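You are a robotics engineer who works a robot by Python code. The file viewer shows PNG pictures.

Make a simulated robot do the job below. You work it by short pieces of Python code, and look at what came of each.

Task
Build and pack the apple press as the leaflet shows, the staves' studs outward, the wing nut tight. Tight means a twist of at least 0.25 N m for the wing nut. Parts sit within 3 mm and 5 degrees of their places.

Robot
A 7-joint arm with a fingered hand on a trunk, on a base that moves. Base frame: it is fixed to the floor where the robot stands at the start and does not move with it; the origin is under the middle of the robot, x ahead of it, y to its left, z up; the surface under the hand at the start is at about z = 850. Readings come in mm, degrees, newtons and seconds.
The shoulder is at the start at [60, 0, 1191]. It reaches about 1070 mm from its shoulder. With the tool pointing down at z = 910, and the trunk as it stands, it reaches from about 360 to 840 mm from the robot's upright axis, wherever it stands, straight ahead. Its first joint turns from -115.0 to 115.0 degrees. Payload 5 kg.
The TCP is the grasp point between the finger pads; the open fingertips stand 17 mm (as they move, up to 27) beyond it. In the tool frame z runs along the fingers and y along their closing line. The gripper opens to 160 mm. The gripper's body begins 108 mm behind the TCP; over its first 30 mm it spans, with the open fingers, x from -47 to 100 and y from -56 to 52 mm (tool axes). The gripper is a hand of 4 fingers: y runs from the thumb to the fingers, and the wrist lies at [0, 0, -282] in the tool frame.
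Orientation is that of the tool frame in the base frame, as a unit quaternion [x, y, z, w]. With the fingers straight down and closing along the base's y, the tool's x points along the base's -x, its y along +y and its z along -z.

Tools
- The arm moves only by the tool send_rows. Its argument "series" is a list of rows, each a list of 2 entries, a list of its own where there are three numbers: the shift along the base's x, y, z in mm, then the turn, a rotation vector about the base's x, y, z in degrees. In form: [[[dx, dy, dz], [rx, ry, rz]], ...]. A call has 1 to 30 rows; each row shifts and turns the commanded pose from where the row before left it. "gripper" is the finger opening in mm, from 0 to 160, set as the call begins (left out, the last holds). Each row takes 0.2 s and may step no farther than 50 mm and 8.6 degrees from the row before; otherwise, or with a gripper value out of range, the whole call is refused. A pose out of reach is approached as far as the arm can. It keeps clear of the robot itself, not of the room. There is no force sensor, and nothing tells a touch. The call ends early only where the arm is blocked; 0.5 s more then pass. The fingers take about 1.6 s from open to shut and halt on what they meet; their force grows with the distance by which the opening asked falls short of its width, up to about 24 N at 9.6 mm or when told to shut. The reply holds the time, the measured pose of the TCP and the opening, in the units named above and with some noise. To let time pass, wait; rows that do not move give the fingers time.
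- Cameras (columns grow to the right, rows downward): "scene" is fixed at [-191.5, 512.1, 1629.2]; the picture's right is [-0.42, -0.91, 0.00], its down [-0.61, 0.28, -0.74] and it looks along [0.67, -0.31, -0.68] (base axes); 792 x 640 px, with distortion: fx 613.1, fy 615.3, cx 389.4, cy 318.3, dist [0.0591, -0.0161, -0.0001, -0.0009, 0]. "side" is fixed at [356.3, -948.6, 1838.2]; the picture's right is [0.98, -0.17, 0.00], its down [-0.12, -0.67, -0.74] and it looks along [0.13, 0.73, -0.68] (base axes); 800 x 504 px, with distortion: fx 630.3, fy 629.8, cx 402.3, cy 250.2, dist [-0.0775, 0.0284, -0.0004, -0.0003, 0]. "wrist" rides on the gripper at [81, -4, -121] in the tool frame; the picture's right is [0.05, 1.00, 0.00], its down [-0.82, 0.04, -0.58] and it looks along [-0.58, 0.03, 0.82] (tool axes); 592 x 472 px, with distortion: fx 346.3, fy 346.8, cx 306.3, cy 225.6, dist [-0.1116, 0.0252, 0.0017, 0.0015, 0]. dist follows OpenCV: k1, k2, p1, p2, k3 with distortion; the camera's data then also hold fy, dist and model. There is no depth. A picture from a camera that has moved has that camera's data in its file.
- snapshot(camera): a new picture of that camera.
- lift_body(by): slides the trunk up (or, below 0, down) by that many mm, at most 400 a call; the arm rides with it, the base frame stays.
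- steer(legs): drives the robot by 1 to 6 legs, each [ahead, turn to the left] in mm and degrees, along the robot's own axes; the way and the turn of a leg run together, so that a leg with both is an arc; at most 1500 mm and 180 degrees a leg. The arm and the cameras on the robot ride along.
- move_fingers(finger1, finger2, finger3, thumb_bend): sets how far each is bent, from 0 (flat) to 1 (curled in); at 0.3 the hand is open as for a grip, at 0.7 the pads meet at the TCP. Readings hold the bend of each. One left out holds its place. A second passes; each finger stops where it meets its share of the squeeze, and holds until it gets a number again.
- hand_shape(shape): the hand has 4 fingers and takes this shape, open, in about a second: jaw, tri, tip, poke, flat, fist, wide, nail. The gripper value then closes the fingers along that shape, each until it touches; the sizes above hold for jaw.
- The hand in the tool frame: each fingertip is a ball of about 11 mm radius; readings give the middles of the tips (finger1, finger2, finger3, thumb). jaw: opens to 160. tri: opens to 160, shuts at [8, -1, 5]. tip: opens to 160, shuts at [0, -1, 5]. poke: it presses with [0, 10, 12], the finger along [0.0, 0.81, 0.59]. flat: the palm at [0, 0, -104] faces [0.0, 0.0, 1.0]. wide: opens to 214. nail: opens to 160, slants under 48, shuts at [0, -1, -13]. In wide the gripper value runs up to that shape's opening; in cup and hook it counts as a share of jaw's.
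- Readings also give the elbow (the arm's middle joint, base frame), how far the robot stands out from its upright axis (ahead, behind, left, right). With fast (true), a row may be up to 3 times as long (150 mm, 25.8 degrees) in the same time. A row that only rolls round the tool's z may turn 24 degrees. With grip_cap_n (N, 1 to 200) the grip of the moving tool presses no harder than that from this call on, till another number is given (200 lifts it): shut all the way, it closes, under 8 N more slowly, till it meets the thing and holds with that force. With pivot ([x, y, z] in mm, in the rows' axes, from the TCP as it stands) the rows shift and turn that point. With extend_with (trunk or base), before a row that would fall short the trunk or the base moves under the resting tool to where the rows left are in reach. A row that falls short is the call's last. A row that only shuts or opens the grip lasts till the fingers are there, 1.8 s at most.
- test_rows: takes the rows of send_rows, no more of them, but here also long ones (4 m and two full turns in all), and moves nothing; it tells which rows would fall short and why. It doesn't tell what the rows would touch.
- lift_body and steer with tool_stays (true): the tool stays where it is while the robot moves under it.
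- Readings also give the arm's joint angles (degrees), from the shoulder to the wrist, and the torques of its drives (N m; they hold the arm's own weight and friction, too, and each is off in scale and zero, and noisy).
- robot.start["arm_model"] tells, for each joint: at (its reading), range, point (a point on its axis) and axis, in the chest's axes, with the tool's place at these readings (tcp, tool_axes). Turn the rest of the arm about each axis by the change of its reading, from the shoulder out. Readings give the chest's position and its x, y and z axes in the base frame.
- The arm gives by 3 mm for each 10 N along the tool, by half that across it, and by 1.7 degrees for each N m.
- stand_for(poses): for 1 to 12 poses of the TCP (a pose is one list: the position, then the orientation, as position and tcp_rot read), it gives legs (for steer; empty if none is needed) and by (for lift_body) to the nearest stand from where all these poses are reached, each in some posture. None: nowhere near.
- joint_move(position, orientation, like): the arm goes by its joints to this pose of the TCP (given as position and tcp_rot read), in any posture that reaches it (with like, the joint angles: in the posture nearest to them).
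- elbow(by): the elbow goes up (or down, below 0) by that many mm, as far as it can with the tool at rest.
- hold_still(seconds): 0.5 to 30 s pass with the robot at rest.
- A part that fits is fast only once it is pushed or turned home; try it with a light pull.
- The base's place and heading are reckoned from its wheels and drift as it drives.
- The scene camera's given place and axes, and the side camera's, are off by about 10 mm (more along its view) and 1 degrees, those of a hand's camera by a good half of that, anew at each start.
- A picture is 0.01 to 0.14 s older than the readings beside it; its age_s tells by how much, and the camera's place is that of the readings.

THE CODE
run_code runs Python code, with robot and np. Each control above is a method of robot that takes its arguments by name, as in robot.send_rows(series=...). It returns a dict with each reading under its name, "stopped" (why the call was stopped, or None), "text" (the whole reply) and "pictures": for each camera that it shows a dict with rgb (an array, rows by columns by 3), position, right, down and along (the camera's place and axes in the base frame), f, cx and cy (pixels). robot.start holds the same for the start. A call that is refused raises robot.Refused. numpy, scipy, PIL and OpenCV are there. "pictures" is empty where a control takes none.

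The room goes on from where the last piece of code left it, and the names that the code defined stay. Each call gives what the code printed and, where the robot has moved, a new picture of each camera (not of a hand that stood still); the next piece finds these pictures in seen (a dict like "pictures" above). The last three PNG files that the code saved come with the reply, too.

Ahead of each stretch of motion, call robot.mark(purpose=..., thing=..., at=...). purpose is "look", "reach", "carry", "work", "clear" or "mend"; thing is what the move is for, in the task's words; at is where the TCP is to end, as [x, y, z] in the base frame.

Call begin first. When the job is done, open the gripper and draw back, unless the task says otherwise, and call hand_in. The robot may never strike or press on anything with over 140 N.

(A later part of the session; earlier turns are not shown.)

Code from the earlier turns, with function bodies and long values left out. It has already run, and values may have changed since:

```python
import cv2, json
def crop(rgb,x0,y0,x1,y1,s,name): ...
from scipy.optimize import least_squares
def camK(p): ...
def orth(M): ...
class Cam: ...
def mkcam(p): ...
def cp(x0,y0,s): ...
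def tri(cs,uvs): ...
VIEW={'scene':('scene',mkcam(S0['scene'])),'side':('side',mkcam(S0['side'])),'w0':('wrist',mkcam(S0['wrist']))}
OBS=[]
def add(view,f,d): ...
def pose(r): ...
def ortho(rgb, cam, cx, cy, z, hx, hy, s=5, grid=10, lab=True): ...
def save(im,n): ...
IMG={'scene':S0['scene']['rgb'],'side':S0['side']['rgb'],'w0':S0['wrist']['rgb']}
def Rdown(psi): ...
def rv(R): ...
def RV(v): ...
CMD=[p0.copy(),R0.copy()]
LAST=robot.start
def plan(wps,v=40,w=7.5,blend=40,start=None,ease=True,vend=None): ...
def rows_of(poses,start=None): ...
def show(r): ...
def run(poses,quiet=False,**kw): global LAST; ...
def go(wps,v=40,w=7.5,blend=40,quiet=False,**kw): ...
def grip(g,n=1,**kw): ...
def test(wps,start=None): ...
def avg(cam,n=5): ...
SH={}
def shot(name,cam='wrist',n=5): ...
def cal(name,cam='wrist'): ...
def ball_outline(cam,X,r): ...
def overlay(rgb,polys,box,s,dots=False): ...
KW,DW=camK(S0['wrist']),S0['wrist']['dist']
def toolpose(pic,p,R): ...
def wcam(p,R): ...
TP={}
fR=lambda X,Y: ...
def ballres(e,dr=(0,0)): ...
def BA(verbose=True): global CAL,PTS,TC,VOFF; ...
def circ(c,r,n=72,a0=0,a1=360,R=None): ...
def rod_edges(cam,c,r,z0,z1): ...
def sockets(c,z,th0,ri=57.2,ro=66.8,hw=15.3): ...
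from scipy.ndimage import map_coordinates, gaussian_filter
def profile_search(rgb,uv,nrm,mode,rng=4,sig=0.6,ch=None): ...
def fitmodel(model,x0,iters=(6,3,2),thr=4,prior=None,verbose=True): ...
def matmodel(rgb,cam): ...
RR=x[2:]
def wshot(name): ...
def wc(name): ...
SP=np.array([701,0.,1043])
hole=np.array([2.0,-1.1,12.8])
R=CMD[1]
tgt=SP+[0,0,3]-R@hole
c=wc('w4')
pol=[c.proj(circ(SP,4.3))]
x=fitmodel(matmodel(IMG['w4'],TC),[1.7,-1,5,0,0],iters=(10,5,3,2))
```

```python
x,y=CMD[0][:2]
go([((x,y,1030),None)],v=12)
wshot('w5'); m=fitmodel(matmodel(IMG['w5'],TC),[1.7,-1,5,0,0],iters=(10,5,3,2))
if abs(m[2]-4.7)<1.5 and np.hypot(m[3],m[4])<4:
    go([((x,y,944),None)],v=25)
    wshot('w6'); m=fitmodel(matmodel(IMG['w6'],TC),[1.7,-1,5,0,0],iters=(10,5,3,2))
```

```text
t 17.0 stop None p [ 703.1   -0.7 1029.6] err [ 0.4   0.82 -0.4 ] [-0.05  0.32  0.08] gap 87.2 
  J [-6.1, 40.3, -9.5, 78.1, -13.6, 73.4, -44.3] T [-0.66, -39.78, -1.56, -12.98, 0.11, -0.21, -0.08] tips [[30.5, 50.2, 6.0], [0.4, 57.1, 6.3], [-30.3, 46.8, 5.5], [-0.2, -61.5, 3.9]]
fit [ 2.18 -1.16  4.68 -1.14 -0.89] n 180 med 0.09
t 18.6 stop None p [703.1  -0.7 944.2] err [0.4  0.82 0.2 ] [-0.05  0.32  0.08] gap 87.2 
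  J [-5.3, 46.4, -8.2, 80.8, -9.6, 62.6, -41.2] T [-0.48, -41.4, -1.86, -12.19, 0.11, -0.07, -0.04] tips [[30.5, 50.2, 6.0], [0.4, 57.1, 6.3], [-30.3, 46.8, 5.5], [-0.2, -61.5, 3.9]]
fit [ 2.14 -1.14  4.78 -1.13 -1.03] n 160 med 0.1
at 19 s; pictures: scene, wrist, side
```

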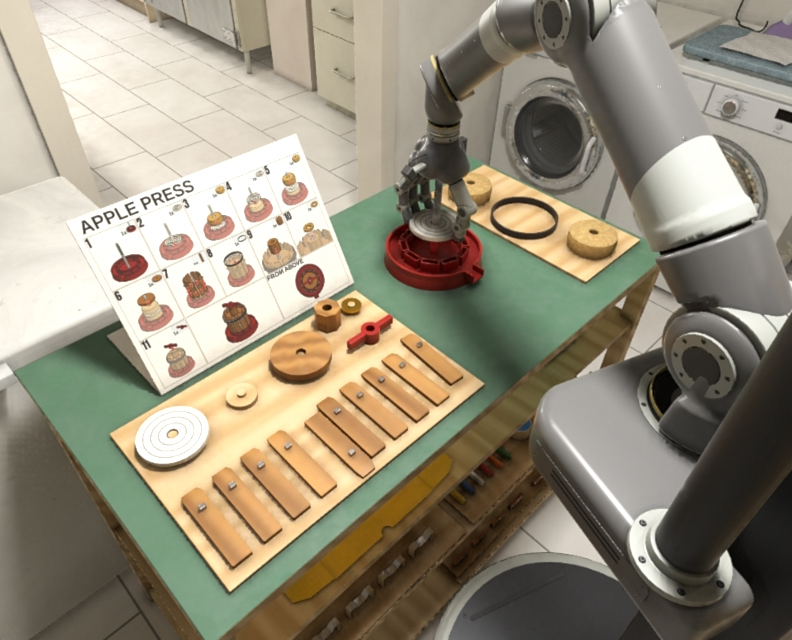

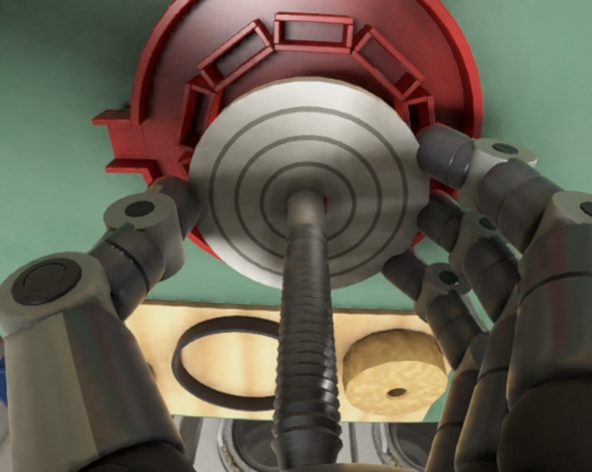

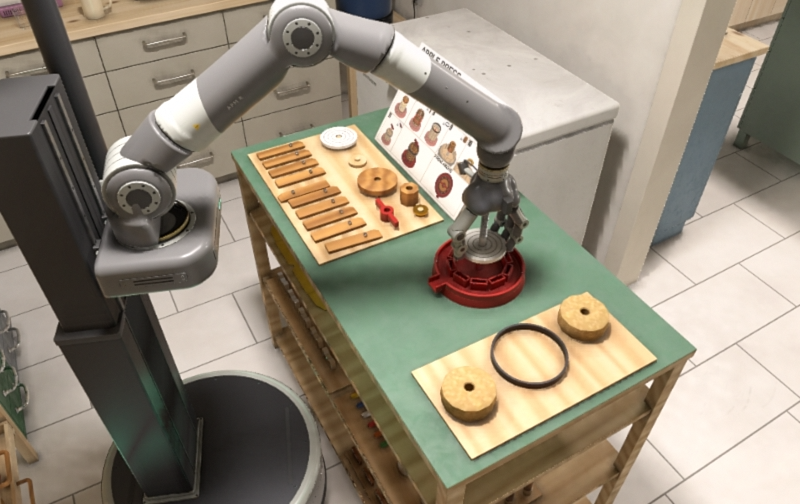

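```python
robot.mark(purpose='clear',thing='first drain mat',at=[703,-1,944])
grip(122,3)
wshot('w7'); c=wc('w7')
m=fitmodel(matmodel(IMG['w7'],c),[701,0,877,0,0],iters=(10,5,3,2))
save(ortho(IMG['w7'],c,701,0,891.5,90,90,6),'a.png')
```

```text
t 20.5 stop None p [702.9  -0.2 944. ] err [0.2  1.32 0.  ] [-0.05  0.32  0.08] gap 121.1 
  J [-5.3, 46.4, -8.2, 80.9, -9.6, 62.6, -41.1] T [-0.1, -40.17, -1.75, -12.22, 0.05, -0.03, -0.07] tips [[29.6, 70.2, 6.3], [-0.2, 70.6, 6.7], [-30.5, 71.9, 6.0], [0.0, -74.3, 4.3]]
fit [702.1    0.34 876.86  -0.23   0.19] n 161 med 0.02
at 21 s; pictures: scene, wrist, side, a.png
```

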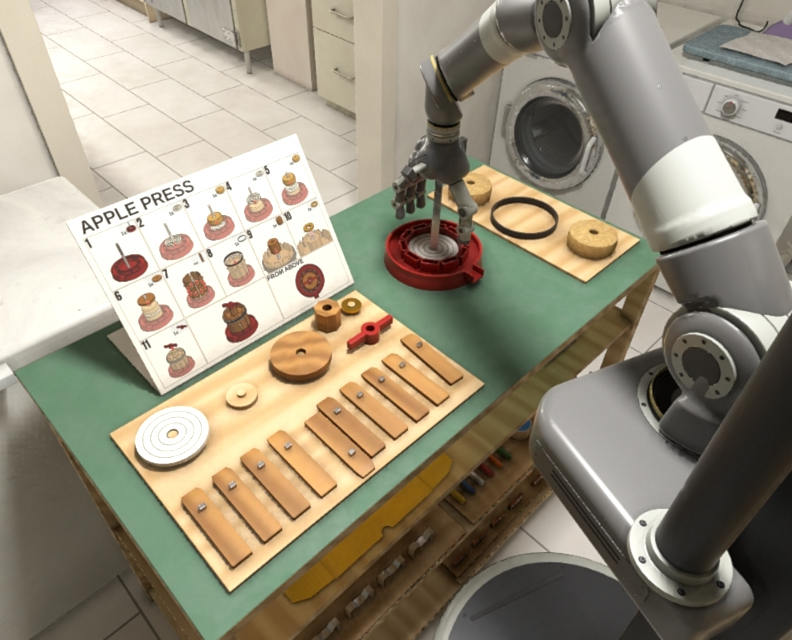

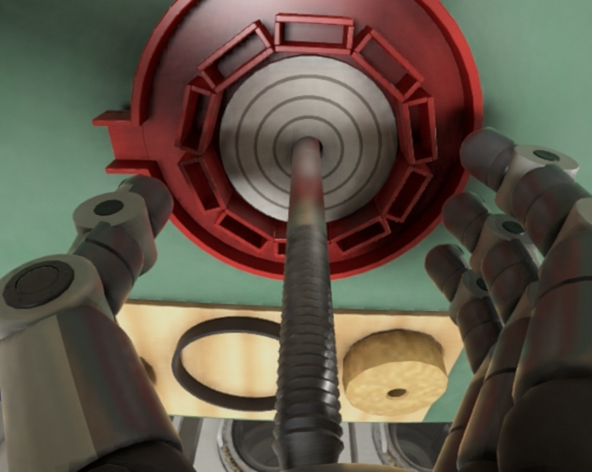

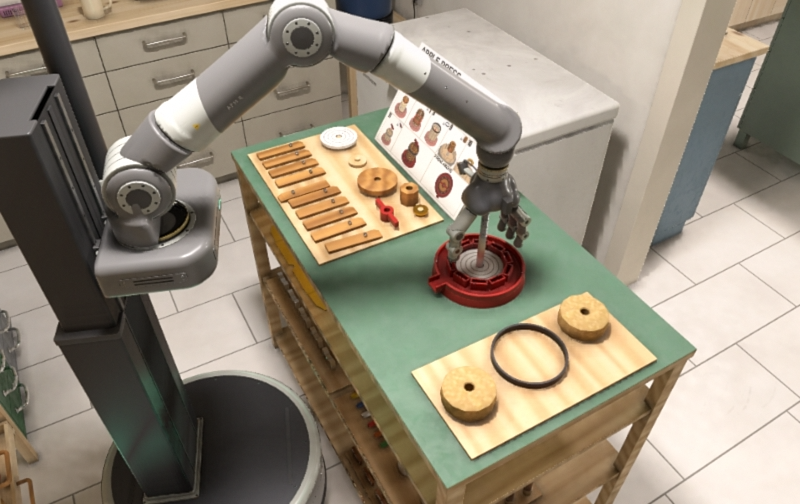

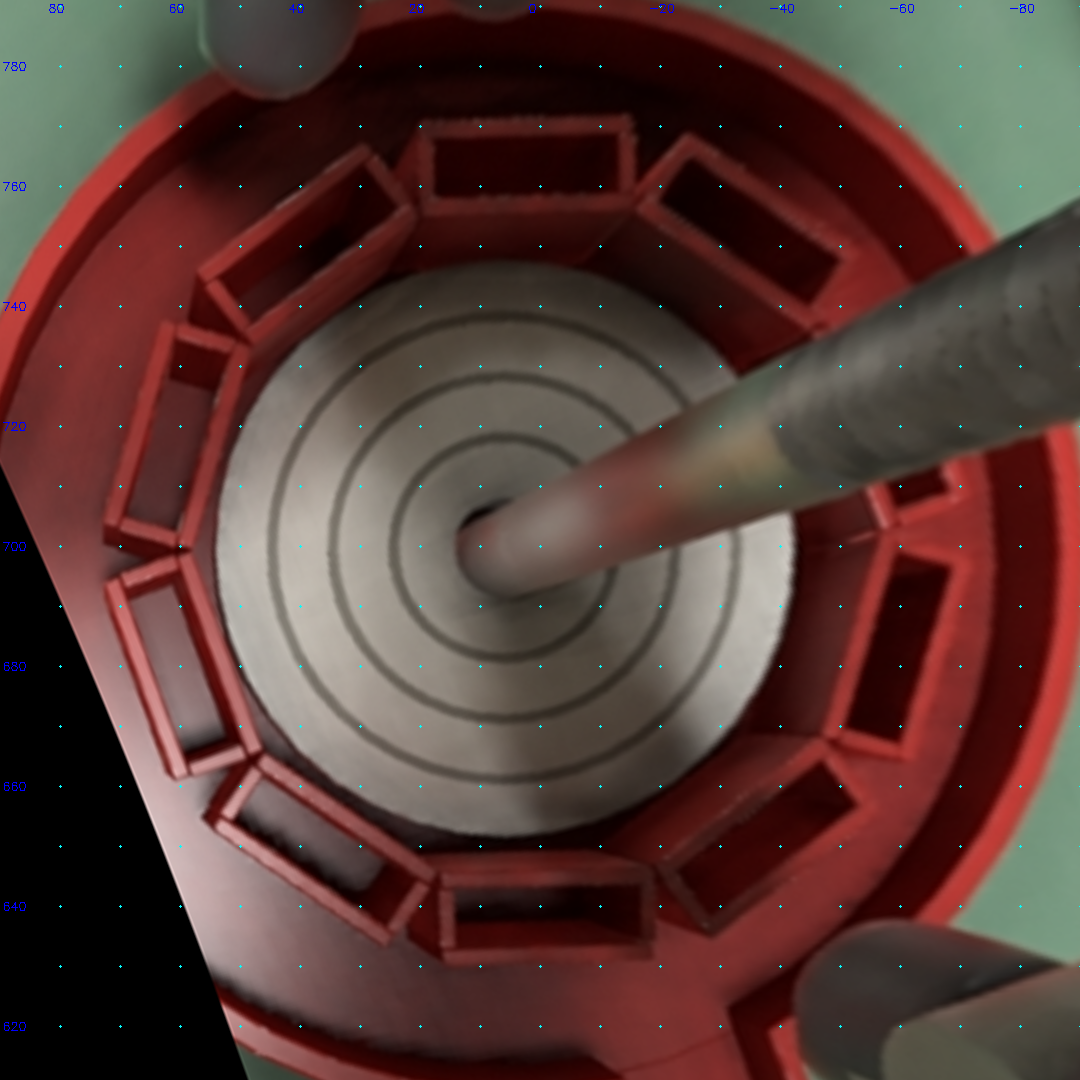

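```python
robot.mark(purpose='reach',thing='first apple cake',at=[597,-322,890])
go([((712,-45,985),None),((700,-115,995),None),((596.6,-322.4,965),None)],blend=50)
wshot('w8'); c=wc('w8')
save(ortho(IMG['w8'],c,597,-322,896.2,70,70,6),'a.png')
```

```text
t 23.1 stop None p [ 597.3 -322.   965.9] err [0.7 0.4 0.9] [0.07 0.09 0.24] gap 121.1 
  J [25.0, 42.5, -8.8, 84.6, -9.6, 62.8, -72.3] T [-1.32, -38.29, -2.12, -11.79, 0.01, 0.1, -0.07] tips [[29.6, 70.2, 6.3], [-0.2, 70.6, 6.7], [-30.5, 71.9, 6.0], [0.0, -74.3, 4.3]]
at 23 s; pictures: scene, wrist, side, a.png
```

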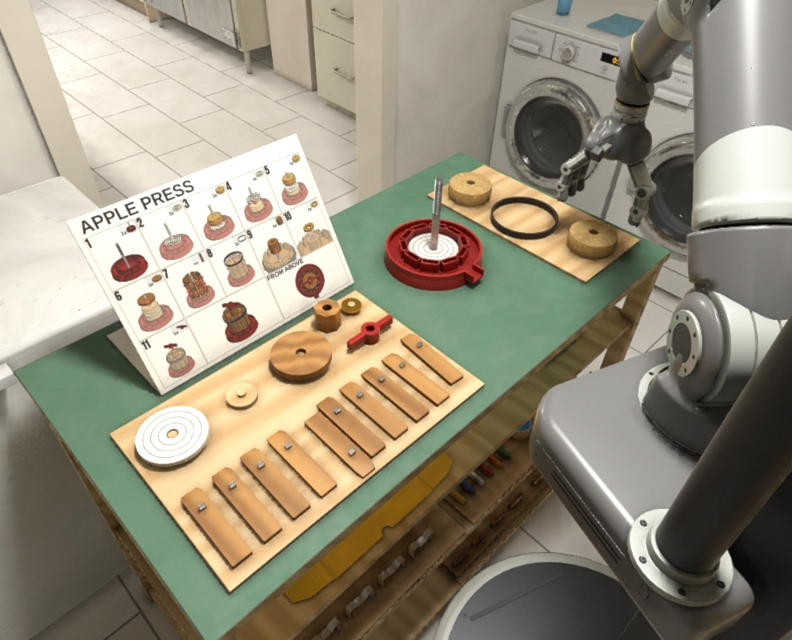

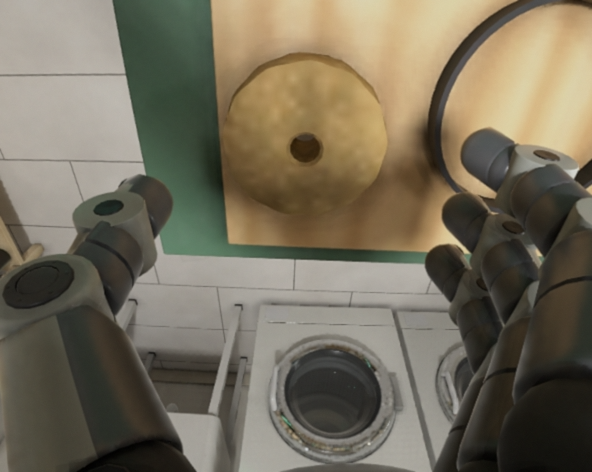

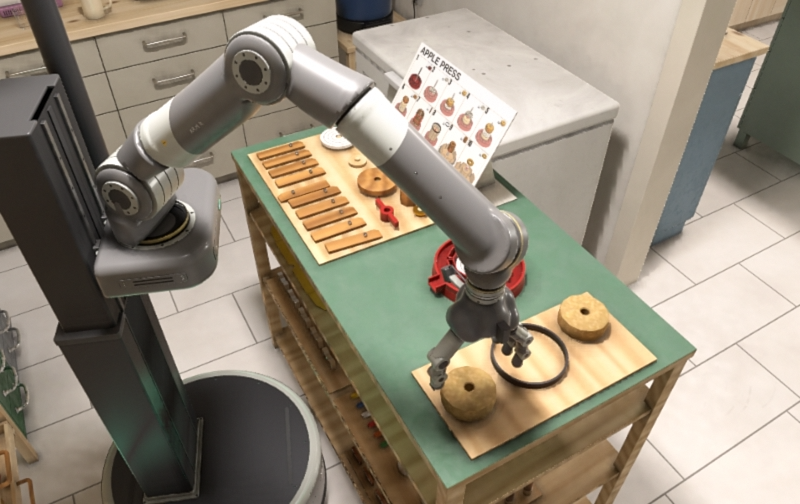

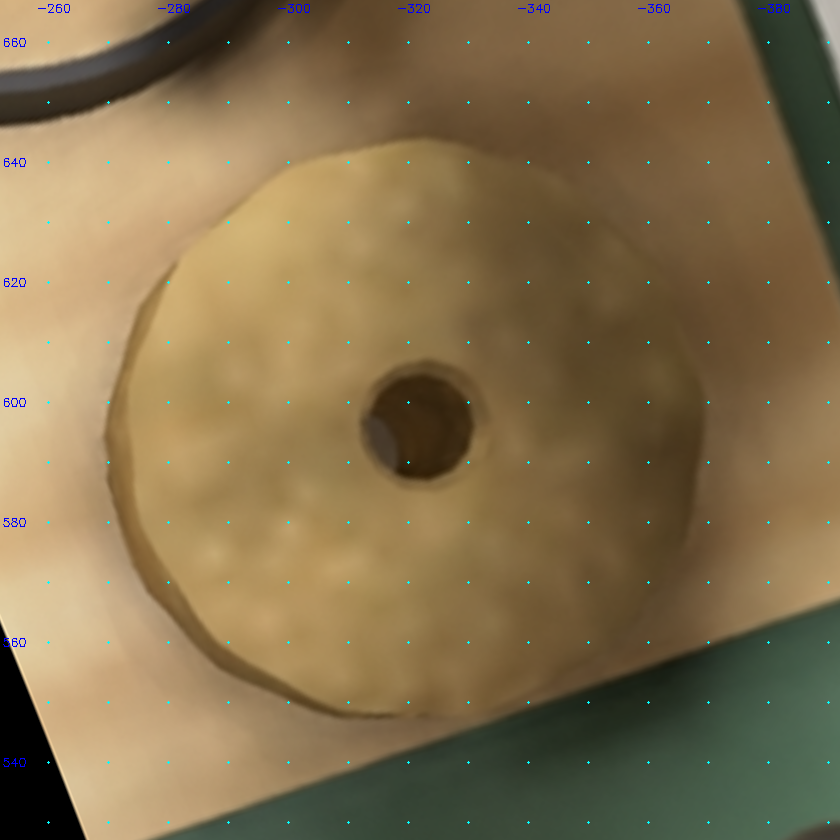

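```python
go([((596.2,-322,893.5),None)],v=30,gripper=116)
grip(0,1,grip_cap_n=10)
wshot('g3')
robot.mark(purpose='carry',thing='first apple cake',at=[701,0,944])
go([((596.2,-322,935),None)],v=20)
wshot('g4')
save(np.hstack([ortho(IMG[g],Cam(KW,DW,np.diag([1,-1,-1.])@TC.R,np.diag([1,-1,-1.])@TC.t),0,0,2.7,60,60,6) for g in['g3','g4']]),'a.png')
```

```text
t 24.5 stop None p [ 595.5 -322.1  894. ] err [-0.7 -0.1  0.5] [0.04 0.25 0.24] gap 115.9 
  J [24.8, 48.7, -8.9, 85.4, -5.4, 54.5, -70.8] T [-0.27, -40.41, -2.48, -10.23, 0.01, -0.06, -0.04] tips [[30.3, 69.3, 5.9], [0.6, 68.1, 6.3], [-30.4, 69.1, 5.5], [-0.1, -70.4, 4.3]]
t 30.0 stop None p [ 595.5 -322.3  894.3] err [-0.7 -0.3  0.8] [-0.12  0.23  0.24] gap 14.9 
  J [24.8, 48.7, -8.9, 85.4, -5.4, 54.5, -70.8] T [0.0, -40.36, -1.92, -10.02, 0.07, 0.14, -0.1] tips [[29.8, 67.7, 6.4], [0.4, 8.8, 7.6], [-30.5, 5.7, 5.9], [1.3, -11.8, 4.2]]
t 32.0 stop None p [ 596.2 -321.5  936.7] err [0.  0.5 1.7] [-0.12  0.23  0.24] gap 6.3 
  J [24.4, 44.8, -9.4, 85.5, -7.4, 59.0, -71.7] T [0.17, -40.05, -2.03, -11.6, 0.0, 0.03, -0.15] tips [[30.1, 50.5, 6.1], [-0.6, 10.4, 8.2], [-30.5, 5.7, 5.9], [-0.1, -9.9, 4.9]]
at 32 s; pictures: scene, wrist, side, a.png
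```

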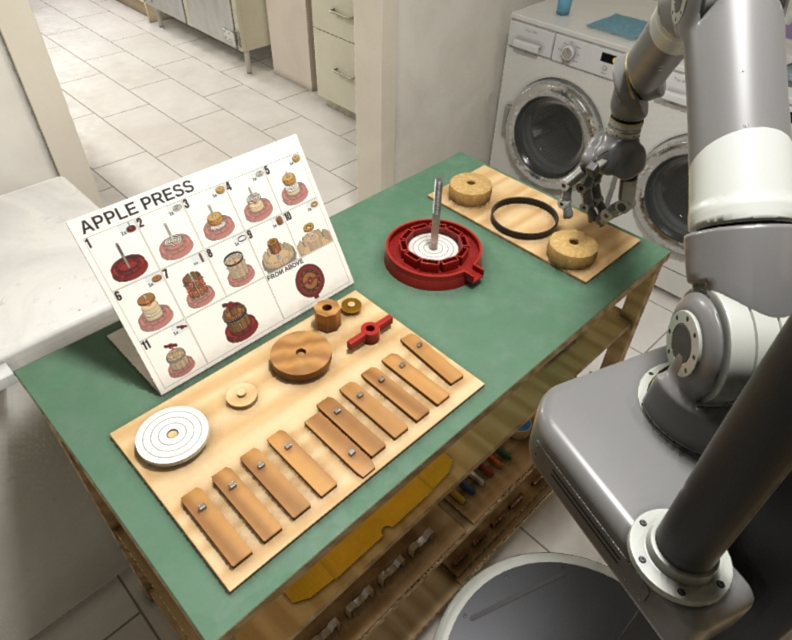

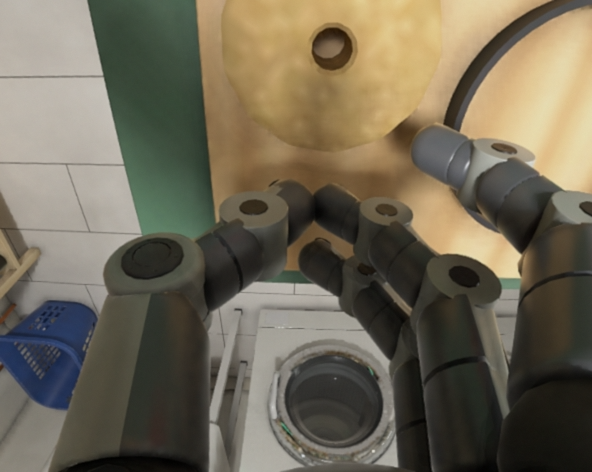

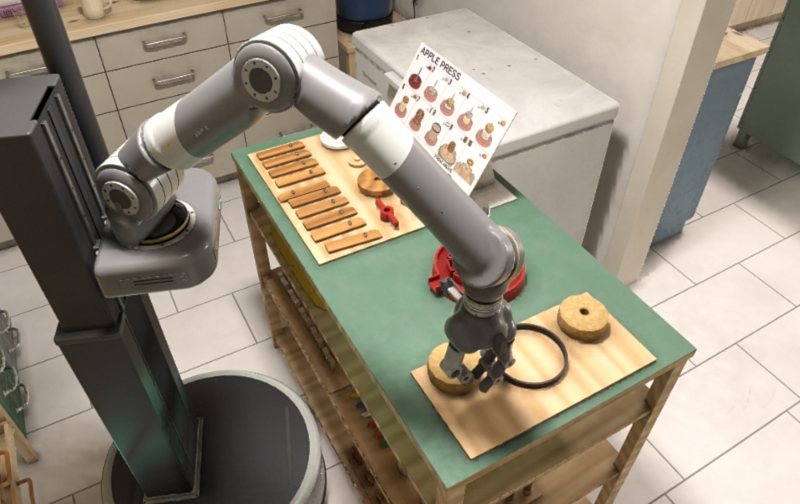

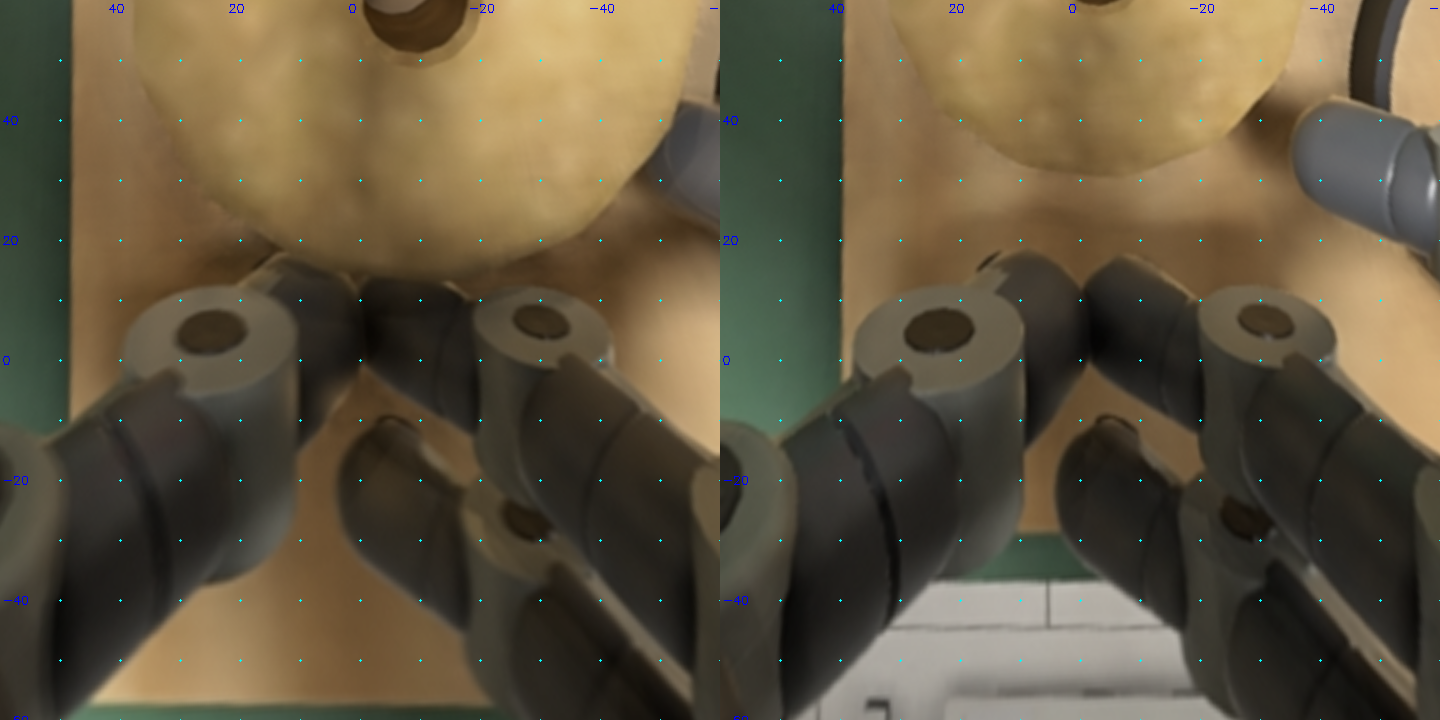

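```python
sc=shot('sc3','scene'); sd=shot('sd3','side')
def hoopm(x):
    out=[]
    for im,c in [('scene1',VOFF['scene']),('side',VOFF['side']),('w3',wc('w3')),('w7',wc('w7'))]:
        out.append((IMG[im],c,circ([x[0],x[1],x[2]],x[3],72),'edge'))
    return out
ims=[]
for z in [869,879]:
    ims.append(np.hstack([ortho(IMG[im],c,720,-260,z,95,95,2.4,20) for im,c in [('scene1',VOFF['scene']),('side',VOFF['side']),('w7',wc('w7')),('w8',wc('w8'))]]))
save(np.vstack(ims),'a.png')
save(np.hstack([overlay(IMG['scene1'],[],(480,180,640,290),5),overlay(IMG['sc3'],[],(480,180,640,290),5)]),'b.png')
save(np.hstack([IMG['g3'],IMG['g4']]),'c.png')
```

```text
at 32 s; pictures: a.png, b.png, c.png
```

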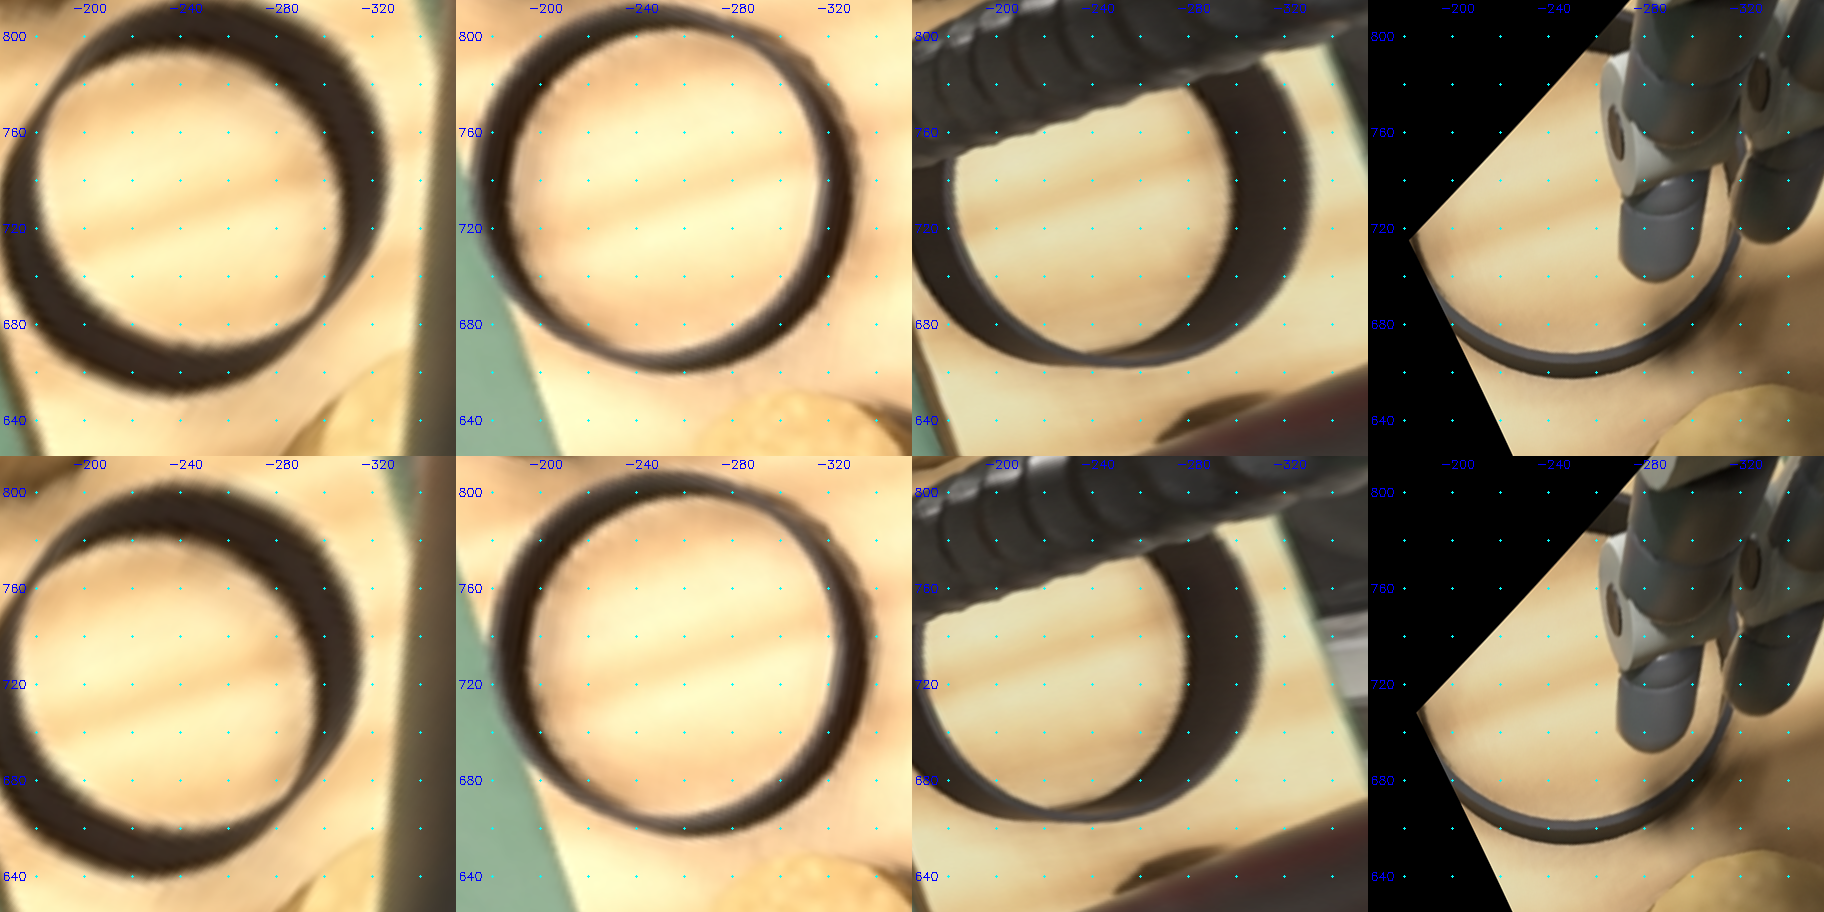

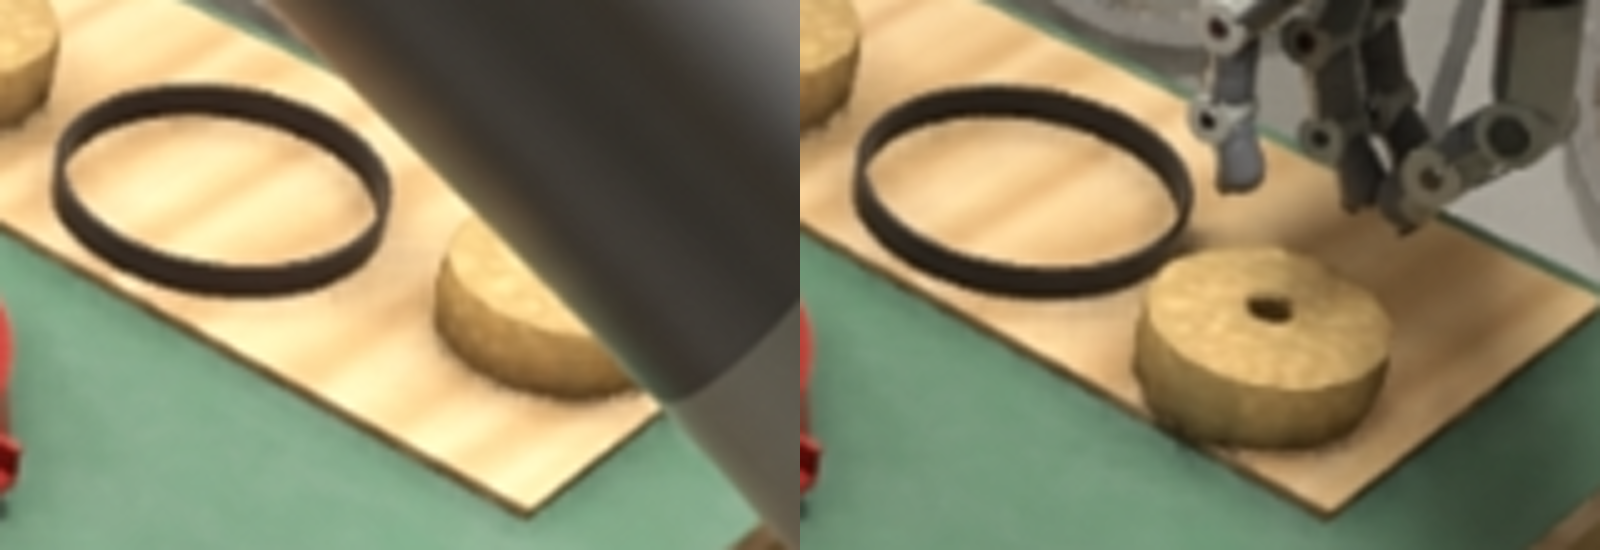

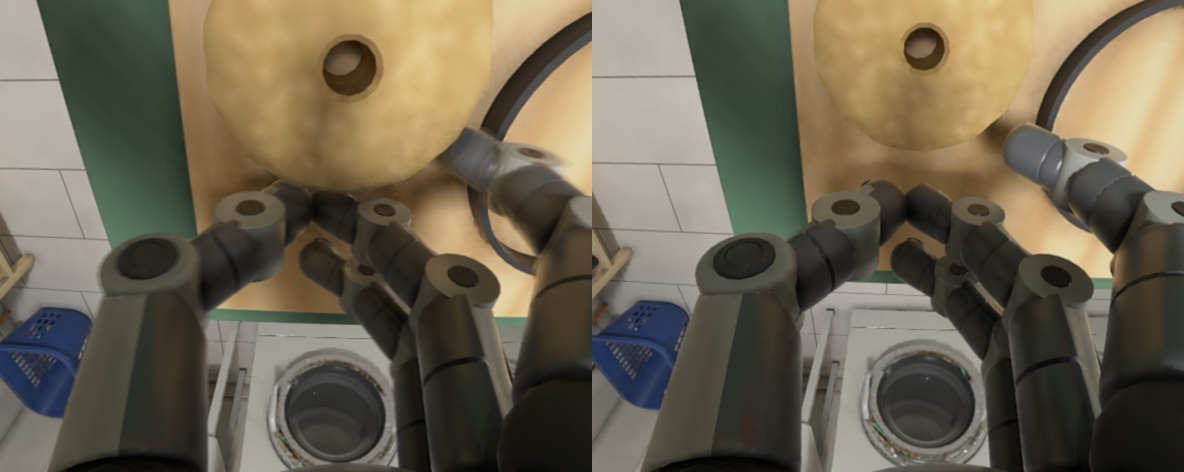

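```python
c=wc('g4')
x=fitmodel(lambda x:[(IMG['g4'],c,circ([x[0],x[1],896.2],x[2],60),'edge')],list(c.onz((332,47),896.2)[:2])+[10.5],iters=(2,2))
ck=np.array([x[0],x[1]]); print(ck)
save(ortho(IMG['g4'],c,ck[0],ck[1],896.2,60,60,6),'a.png')
robot.mark(purpose='mend',thing='first apple cake',at=[ck[0],ck[1],891])
go([((ck[0],ck[1],925),None)],v=12,gripper=116)
wshot('g5')
```

```text
fit [ 581.92 -262.9    10.94] n 56 med 0.16
[ 581.92 -262.9 ]
t 34.0 stop None p [ 582.6 -261.9  926.1] err [0.68 1.   1.1 ] [-0.12  0.23  0.24] gap 112.4 
  J [19.9, 40.8, -9.0, 95.0, -5.8, 52.4, -65.7] T [0.32, -36.66, -2.1, -10.68, 0.02, 0.04, -0.07] tips [[30.1, 68.2, 6.3], [-0.4, 68.3, 7.1], [-29.6, 68.4, 7.1], [-0.1, -70.1, 4.6]]
at 34 s; pictures: scene, wrist, side, a.png
```

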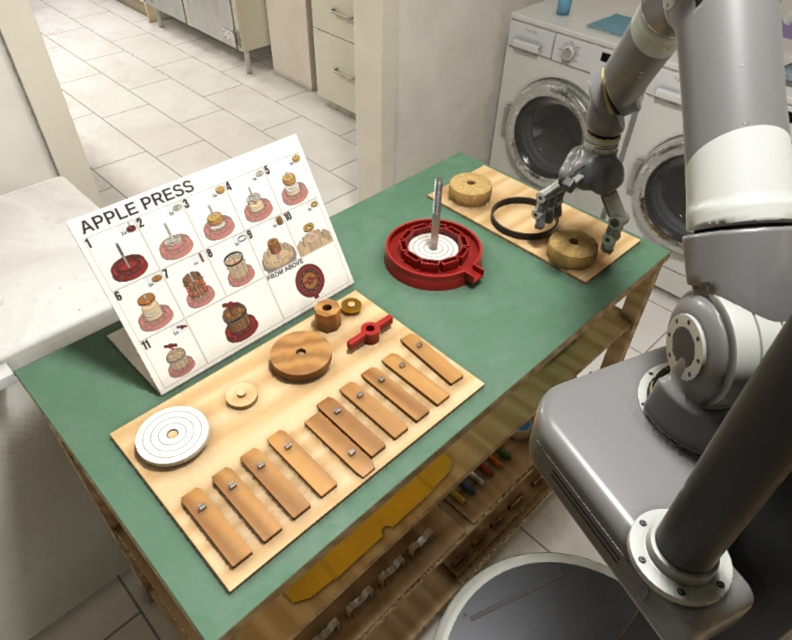

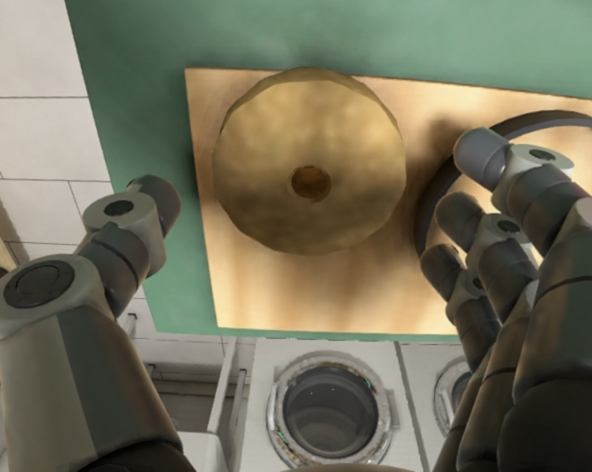

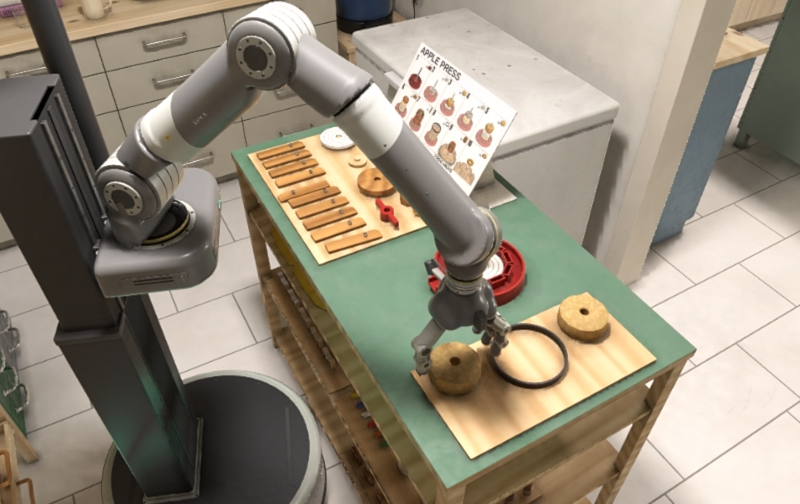

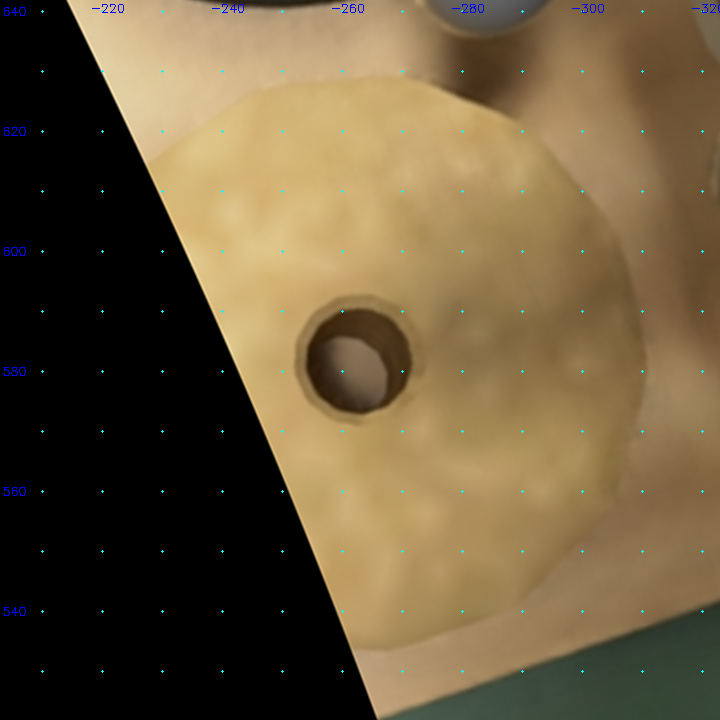

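```python
go([((ck[0],ck[1],891),None)],v=20)
grip(86,1,grip_cap_n=15)
wshot('g6')
def holefit(name,z,r=10.8,guess=(0,0)):
    return fitmodel(lambda x:[(IMG[name],TC,circ([x[0],x[1],z],x[2],60),'edge')],[guess[0],guess[1],r],iters=(5,3,2))
TCo=Cam(KW,DW,np.diag([1,-1,-1.])@TC.R,np.diag([1,-1,-1.])@TC.t)
save(ortho(IMG['g6'],TCo,0,0,5,70,70,6),'a.png')
```

```text
t 35.1 stop None p [ 582.7 -262.6  891.7] err [0.78 0.3  0.7 ] [-0.12  0.23  0.24] gap 112.4 
  J [20.5, 44.2, -8.3, 94.8, -4.3, 48.6, -64.9] T [0.01, -39.05, -1.98, -9.89, 0.19, -0.1, -0.19] tips [[30.1, 68.2, 6.3], [-0.4, 68.3, 7.1], [-29.6, 68.4, 7.1], [-0.1, -70.1, 4.6]]
t 36.6 stop None p [ 582.9 -262.4  891.7] err [0.98 0.5  0.7 ] [-0.12  0.23  0.24] gap 88.4 
  J [20.5, 44.2, -8.2, 94.8, -4.2, 48.5, -64.9] T [0.25, -37.67, -1.9, -9.63, -0.11, 0.03, -0.12] tips [[30.3, 50.0, 6.3], [-0.1, 57.7, 5.9], [-29.7, 49.2, 6.6], [0.5, -61.0, 4.4]]
at 37 s; pictures: scene, wrist, side, a.png
```

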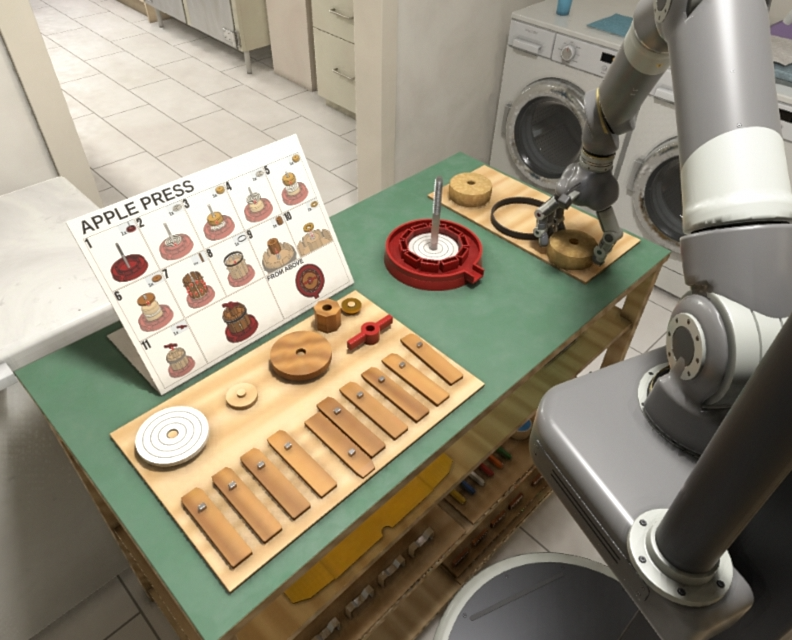

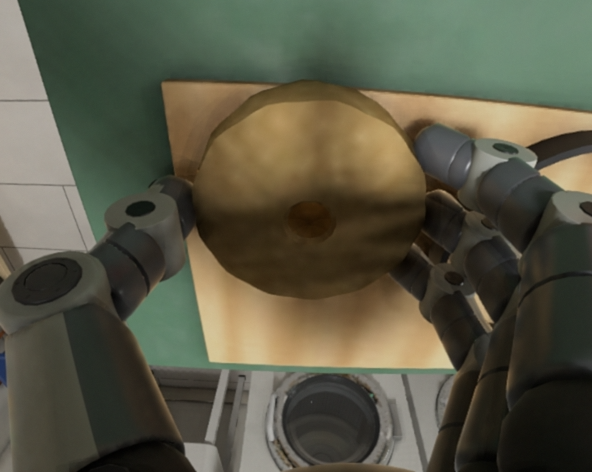

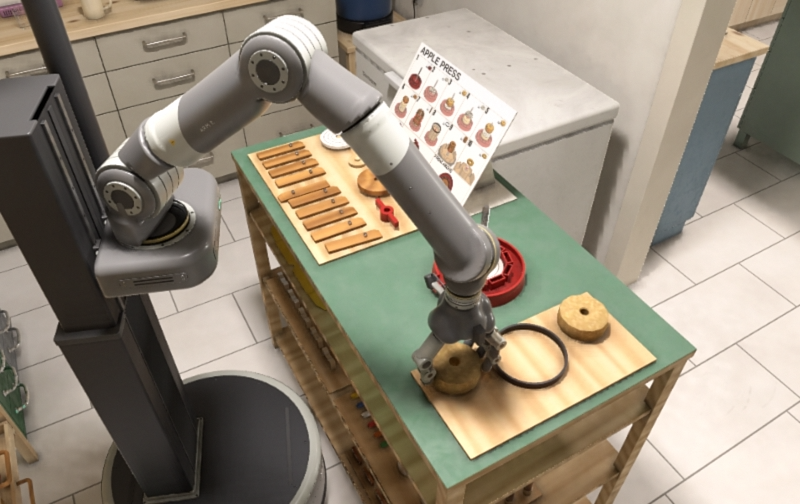

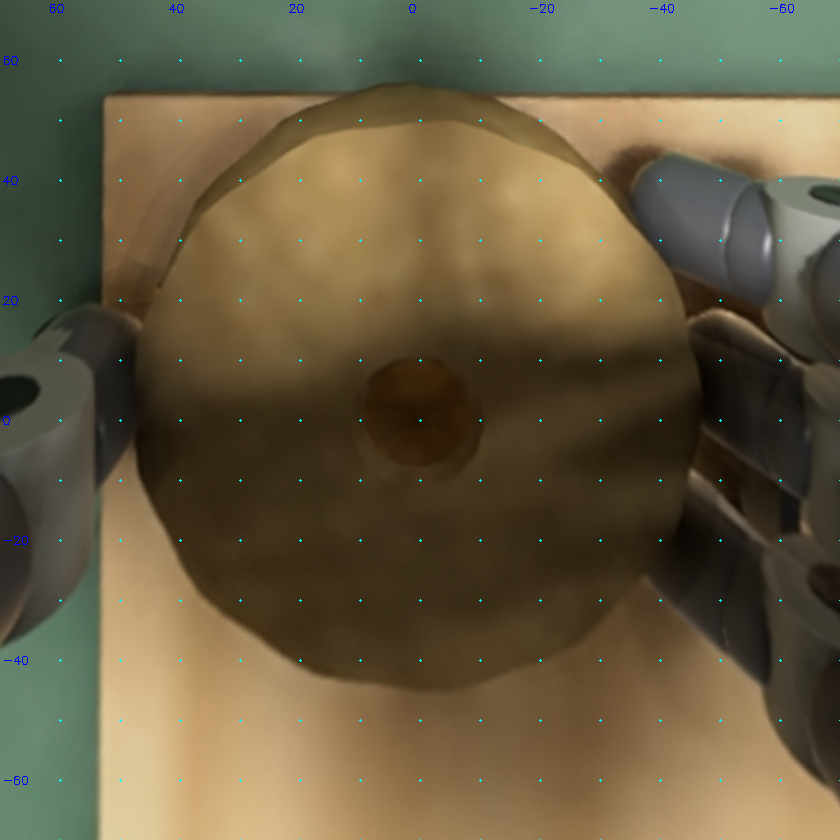

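```python
robot.mark(purpose='carry',thing='first apple cake',at=[701,0,944])
go([((ck[0],ck[1],925),None)],v=15)
wshot('g7')
save(ortho(IMG['g7'],TCo,0,0,5,70,70,6),'a.png')
```

```text
t 38.1 stop None p [ 583.3 -262.1  925.8] err [1.38 0.8  0.8 ] [-0.12  0.23  0.24] gap 89.1 
  J [20.1, 40.7, -8.7, 95.0, -6.0, 52.4, -65.5] T [-0.3, -37.82, -2.14, -12.08, -0.01, 0.08, -0.03] tips [[29.5, 50.1, 6.6], [-0.1, 57.7, 5.9], [-29.7, 49.2, 6.6], [0.5, -61.0, 4.4]]
at 38 s; pictures: scene, wrist, side, a.png
```

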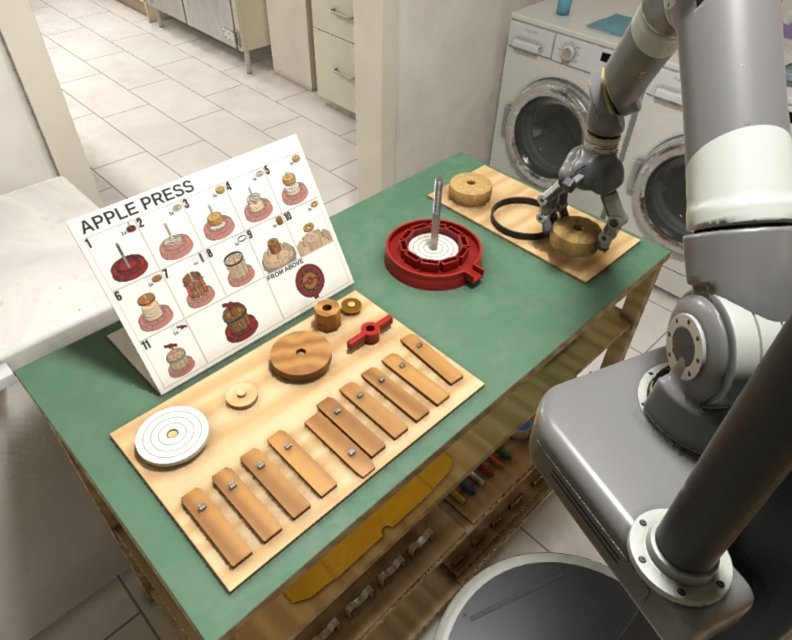

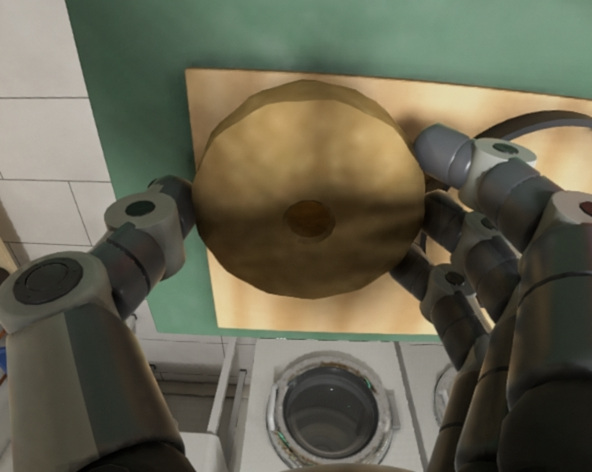

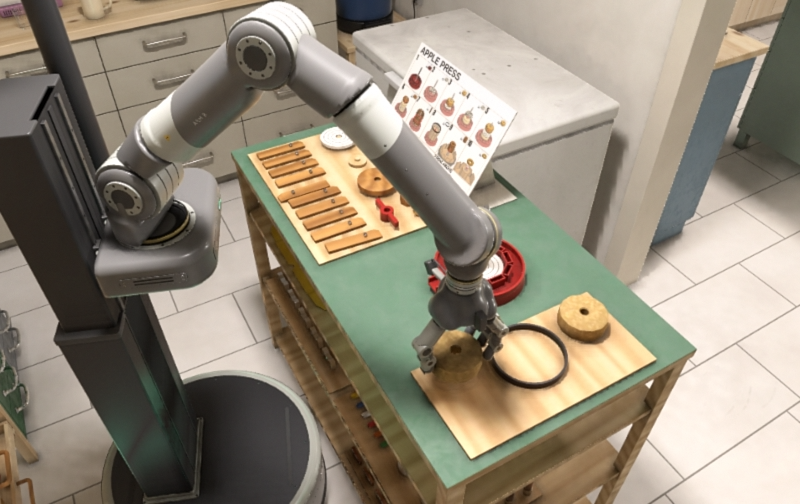

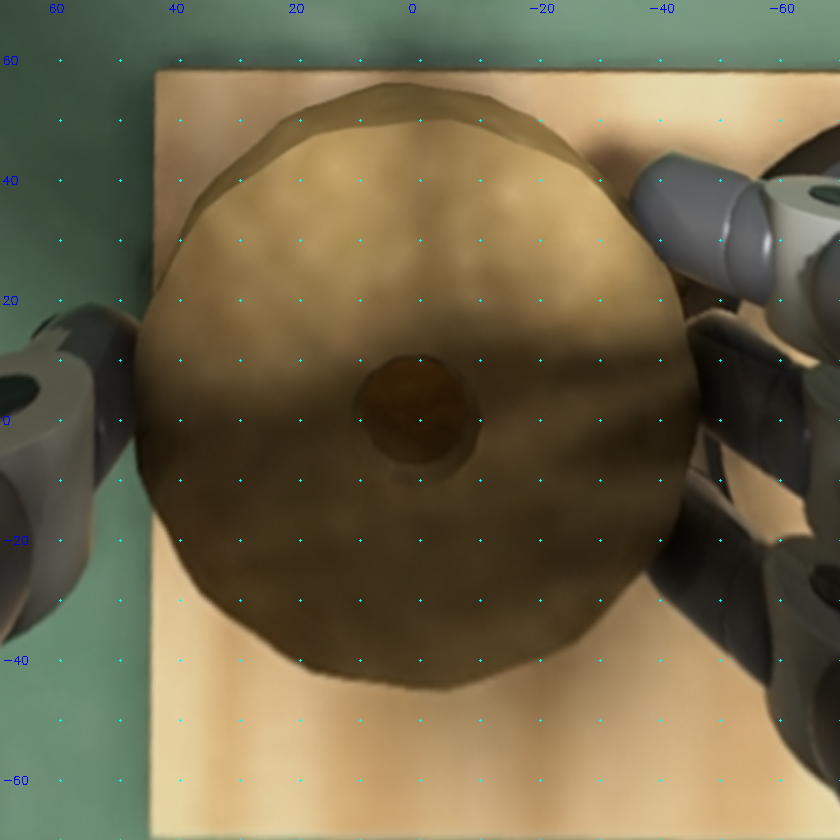

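```python
SP=np.array([701.3,0.,1042.7])
R=CMD[1]; tgt=SP-R@np.array([0.5,-0.5,36.3])-[0.4,0.4,0]
go([((600,-230,1040),None),(tgt+[-10,-30,22],None),(tgt+[0,0,18],None),(tgt+[0,0,3],None)],blend=70,v=35)
wshot('g8')
def imdiff(a,b,box=(200,90,420,290)):
    x0,y0,x1,y1=box
    A=cv2.Canny(cv2.cvtColor(IMG[a],cv2.COLOR_RGB2GRAY),20,50)
    im=IMG[b].copy(); im[A>0]=(0,255,255); return im
save(np.hstack([ortho(IMG[g],TCo,0,0,5,70,70,5) for g in('g7','g8')]),'a.png')
```

```text
t 41.4 stop None p [ 702.2    0.5 1082.3] err [0.66 1.21 0.3 ] [-0.12  0.23  0.24] gap 88.9 
  J [-5.3, 37.2, -8.3, 75.2, -17.7, 80.7, -45.7] T [-0.12, -40.85, -1.4, -13.97, 0.22, -0.22, -0.05] tips [[29.5, 50.1, 6.6], [-0.1, 57.7, 5.9], [-29.7, 49.2, 6.6], [0.5, -61.0, 4.4]]
at 41 s; pictures: scene, wrist, side, a.png
```

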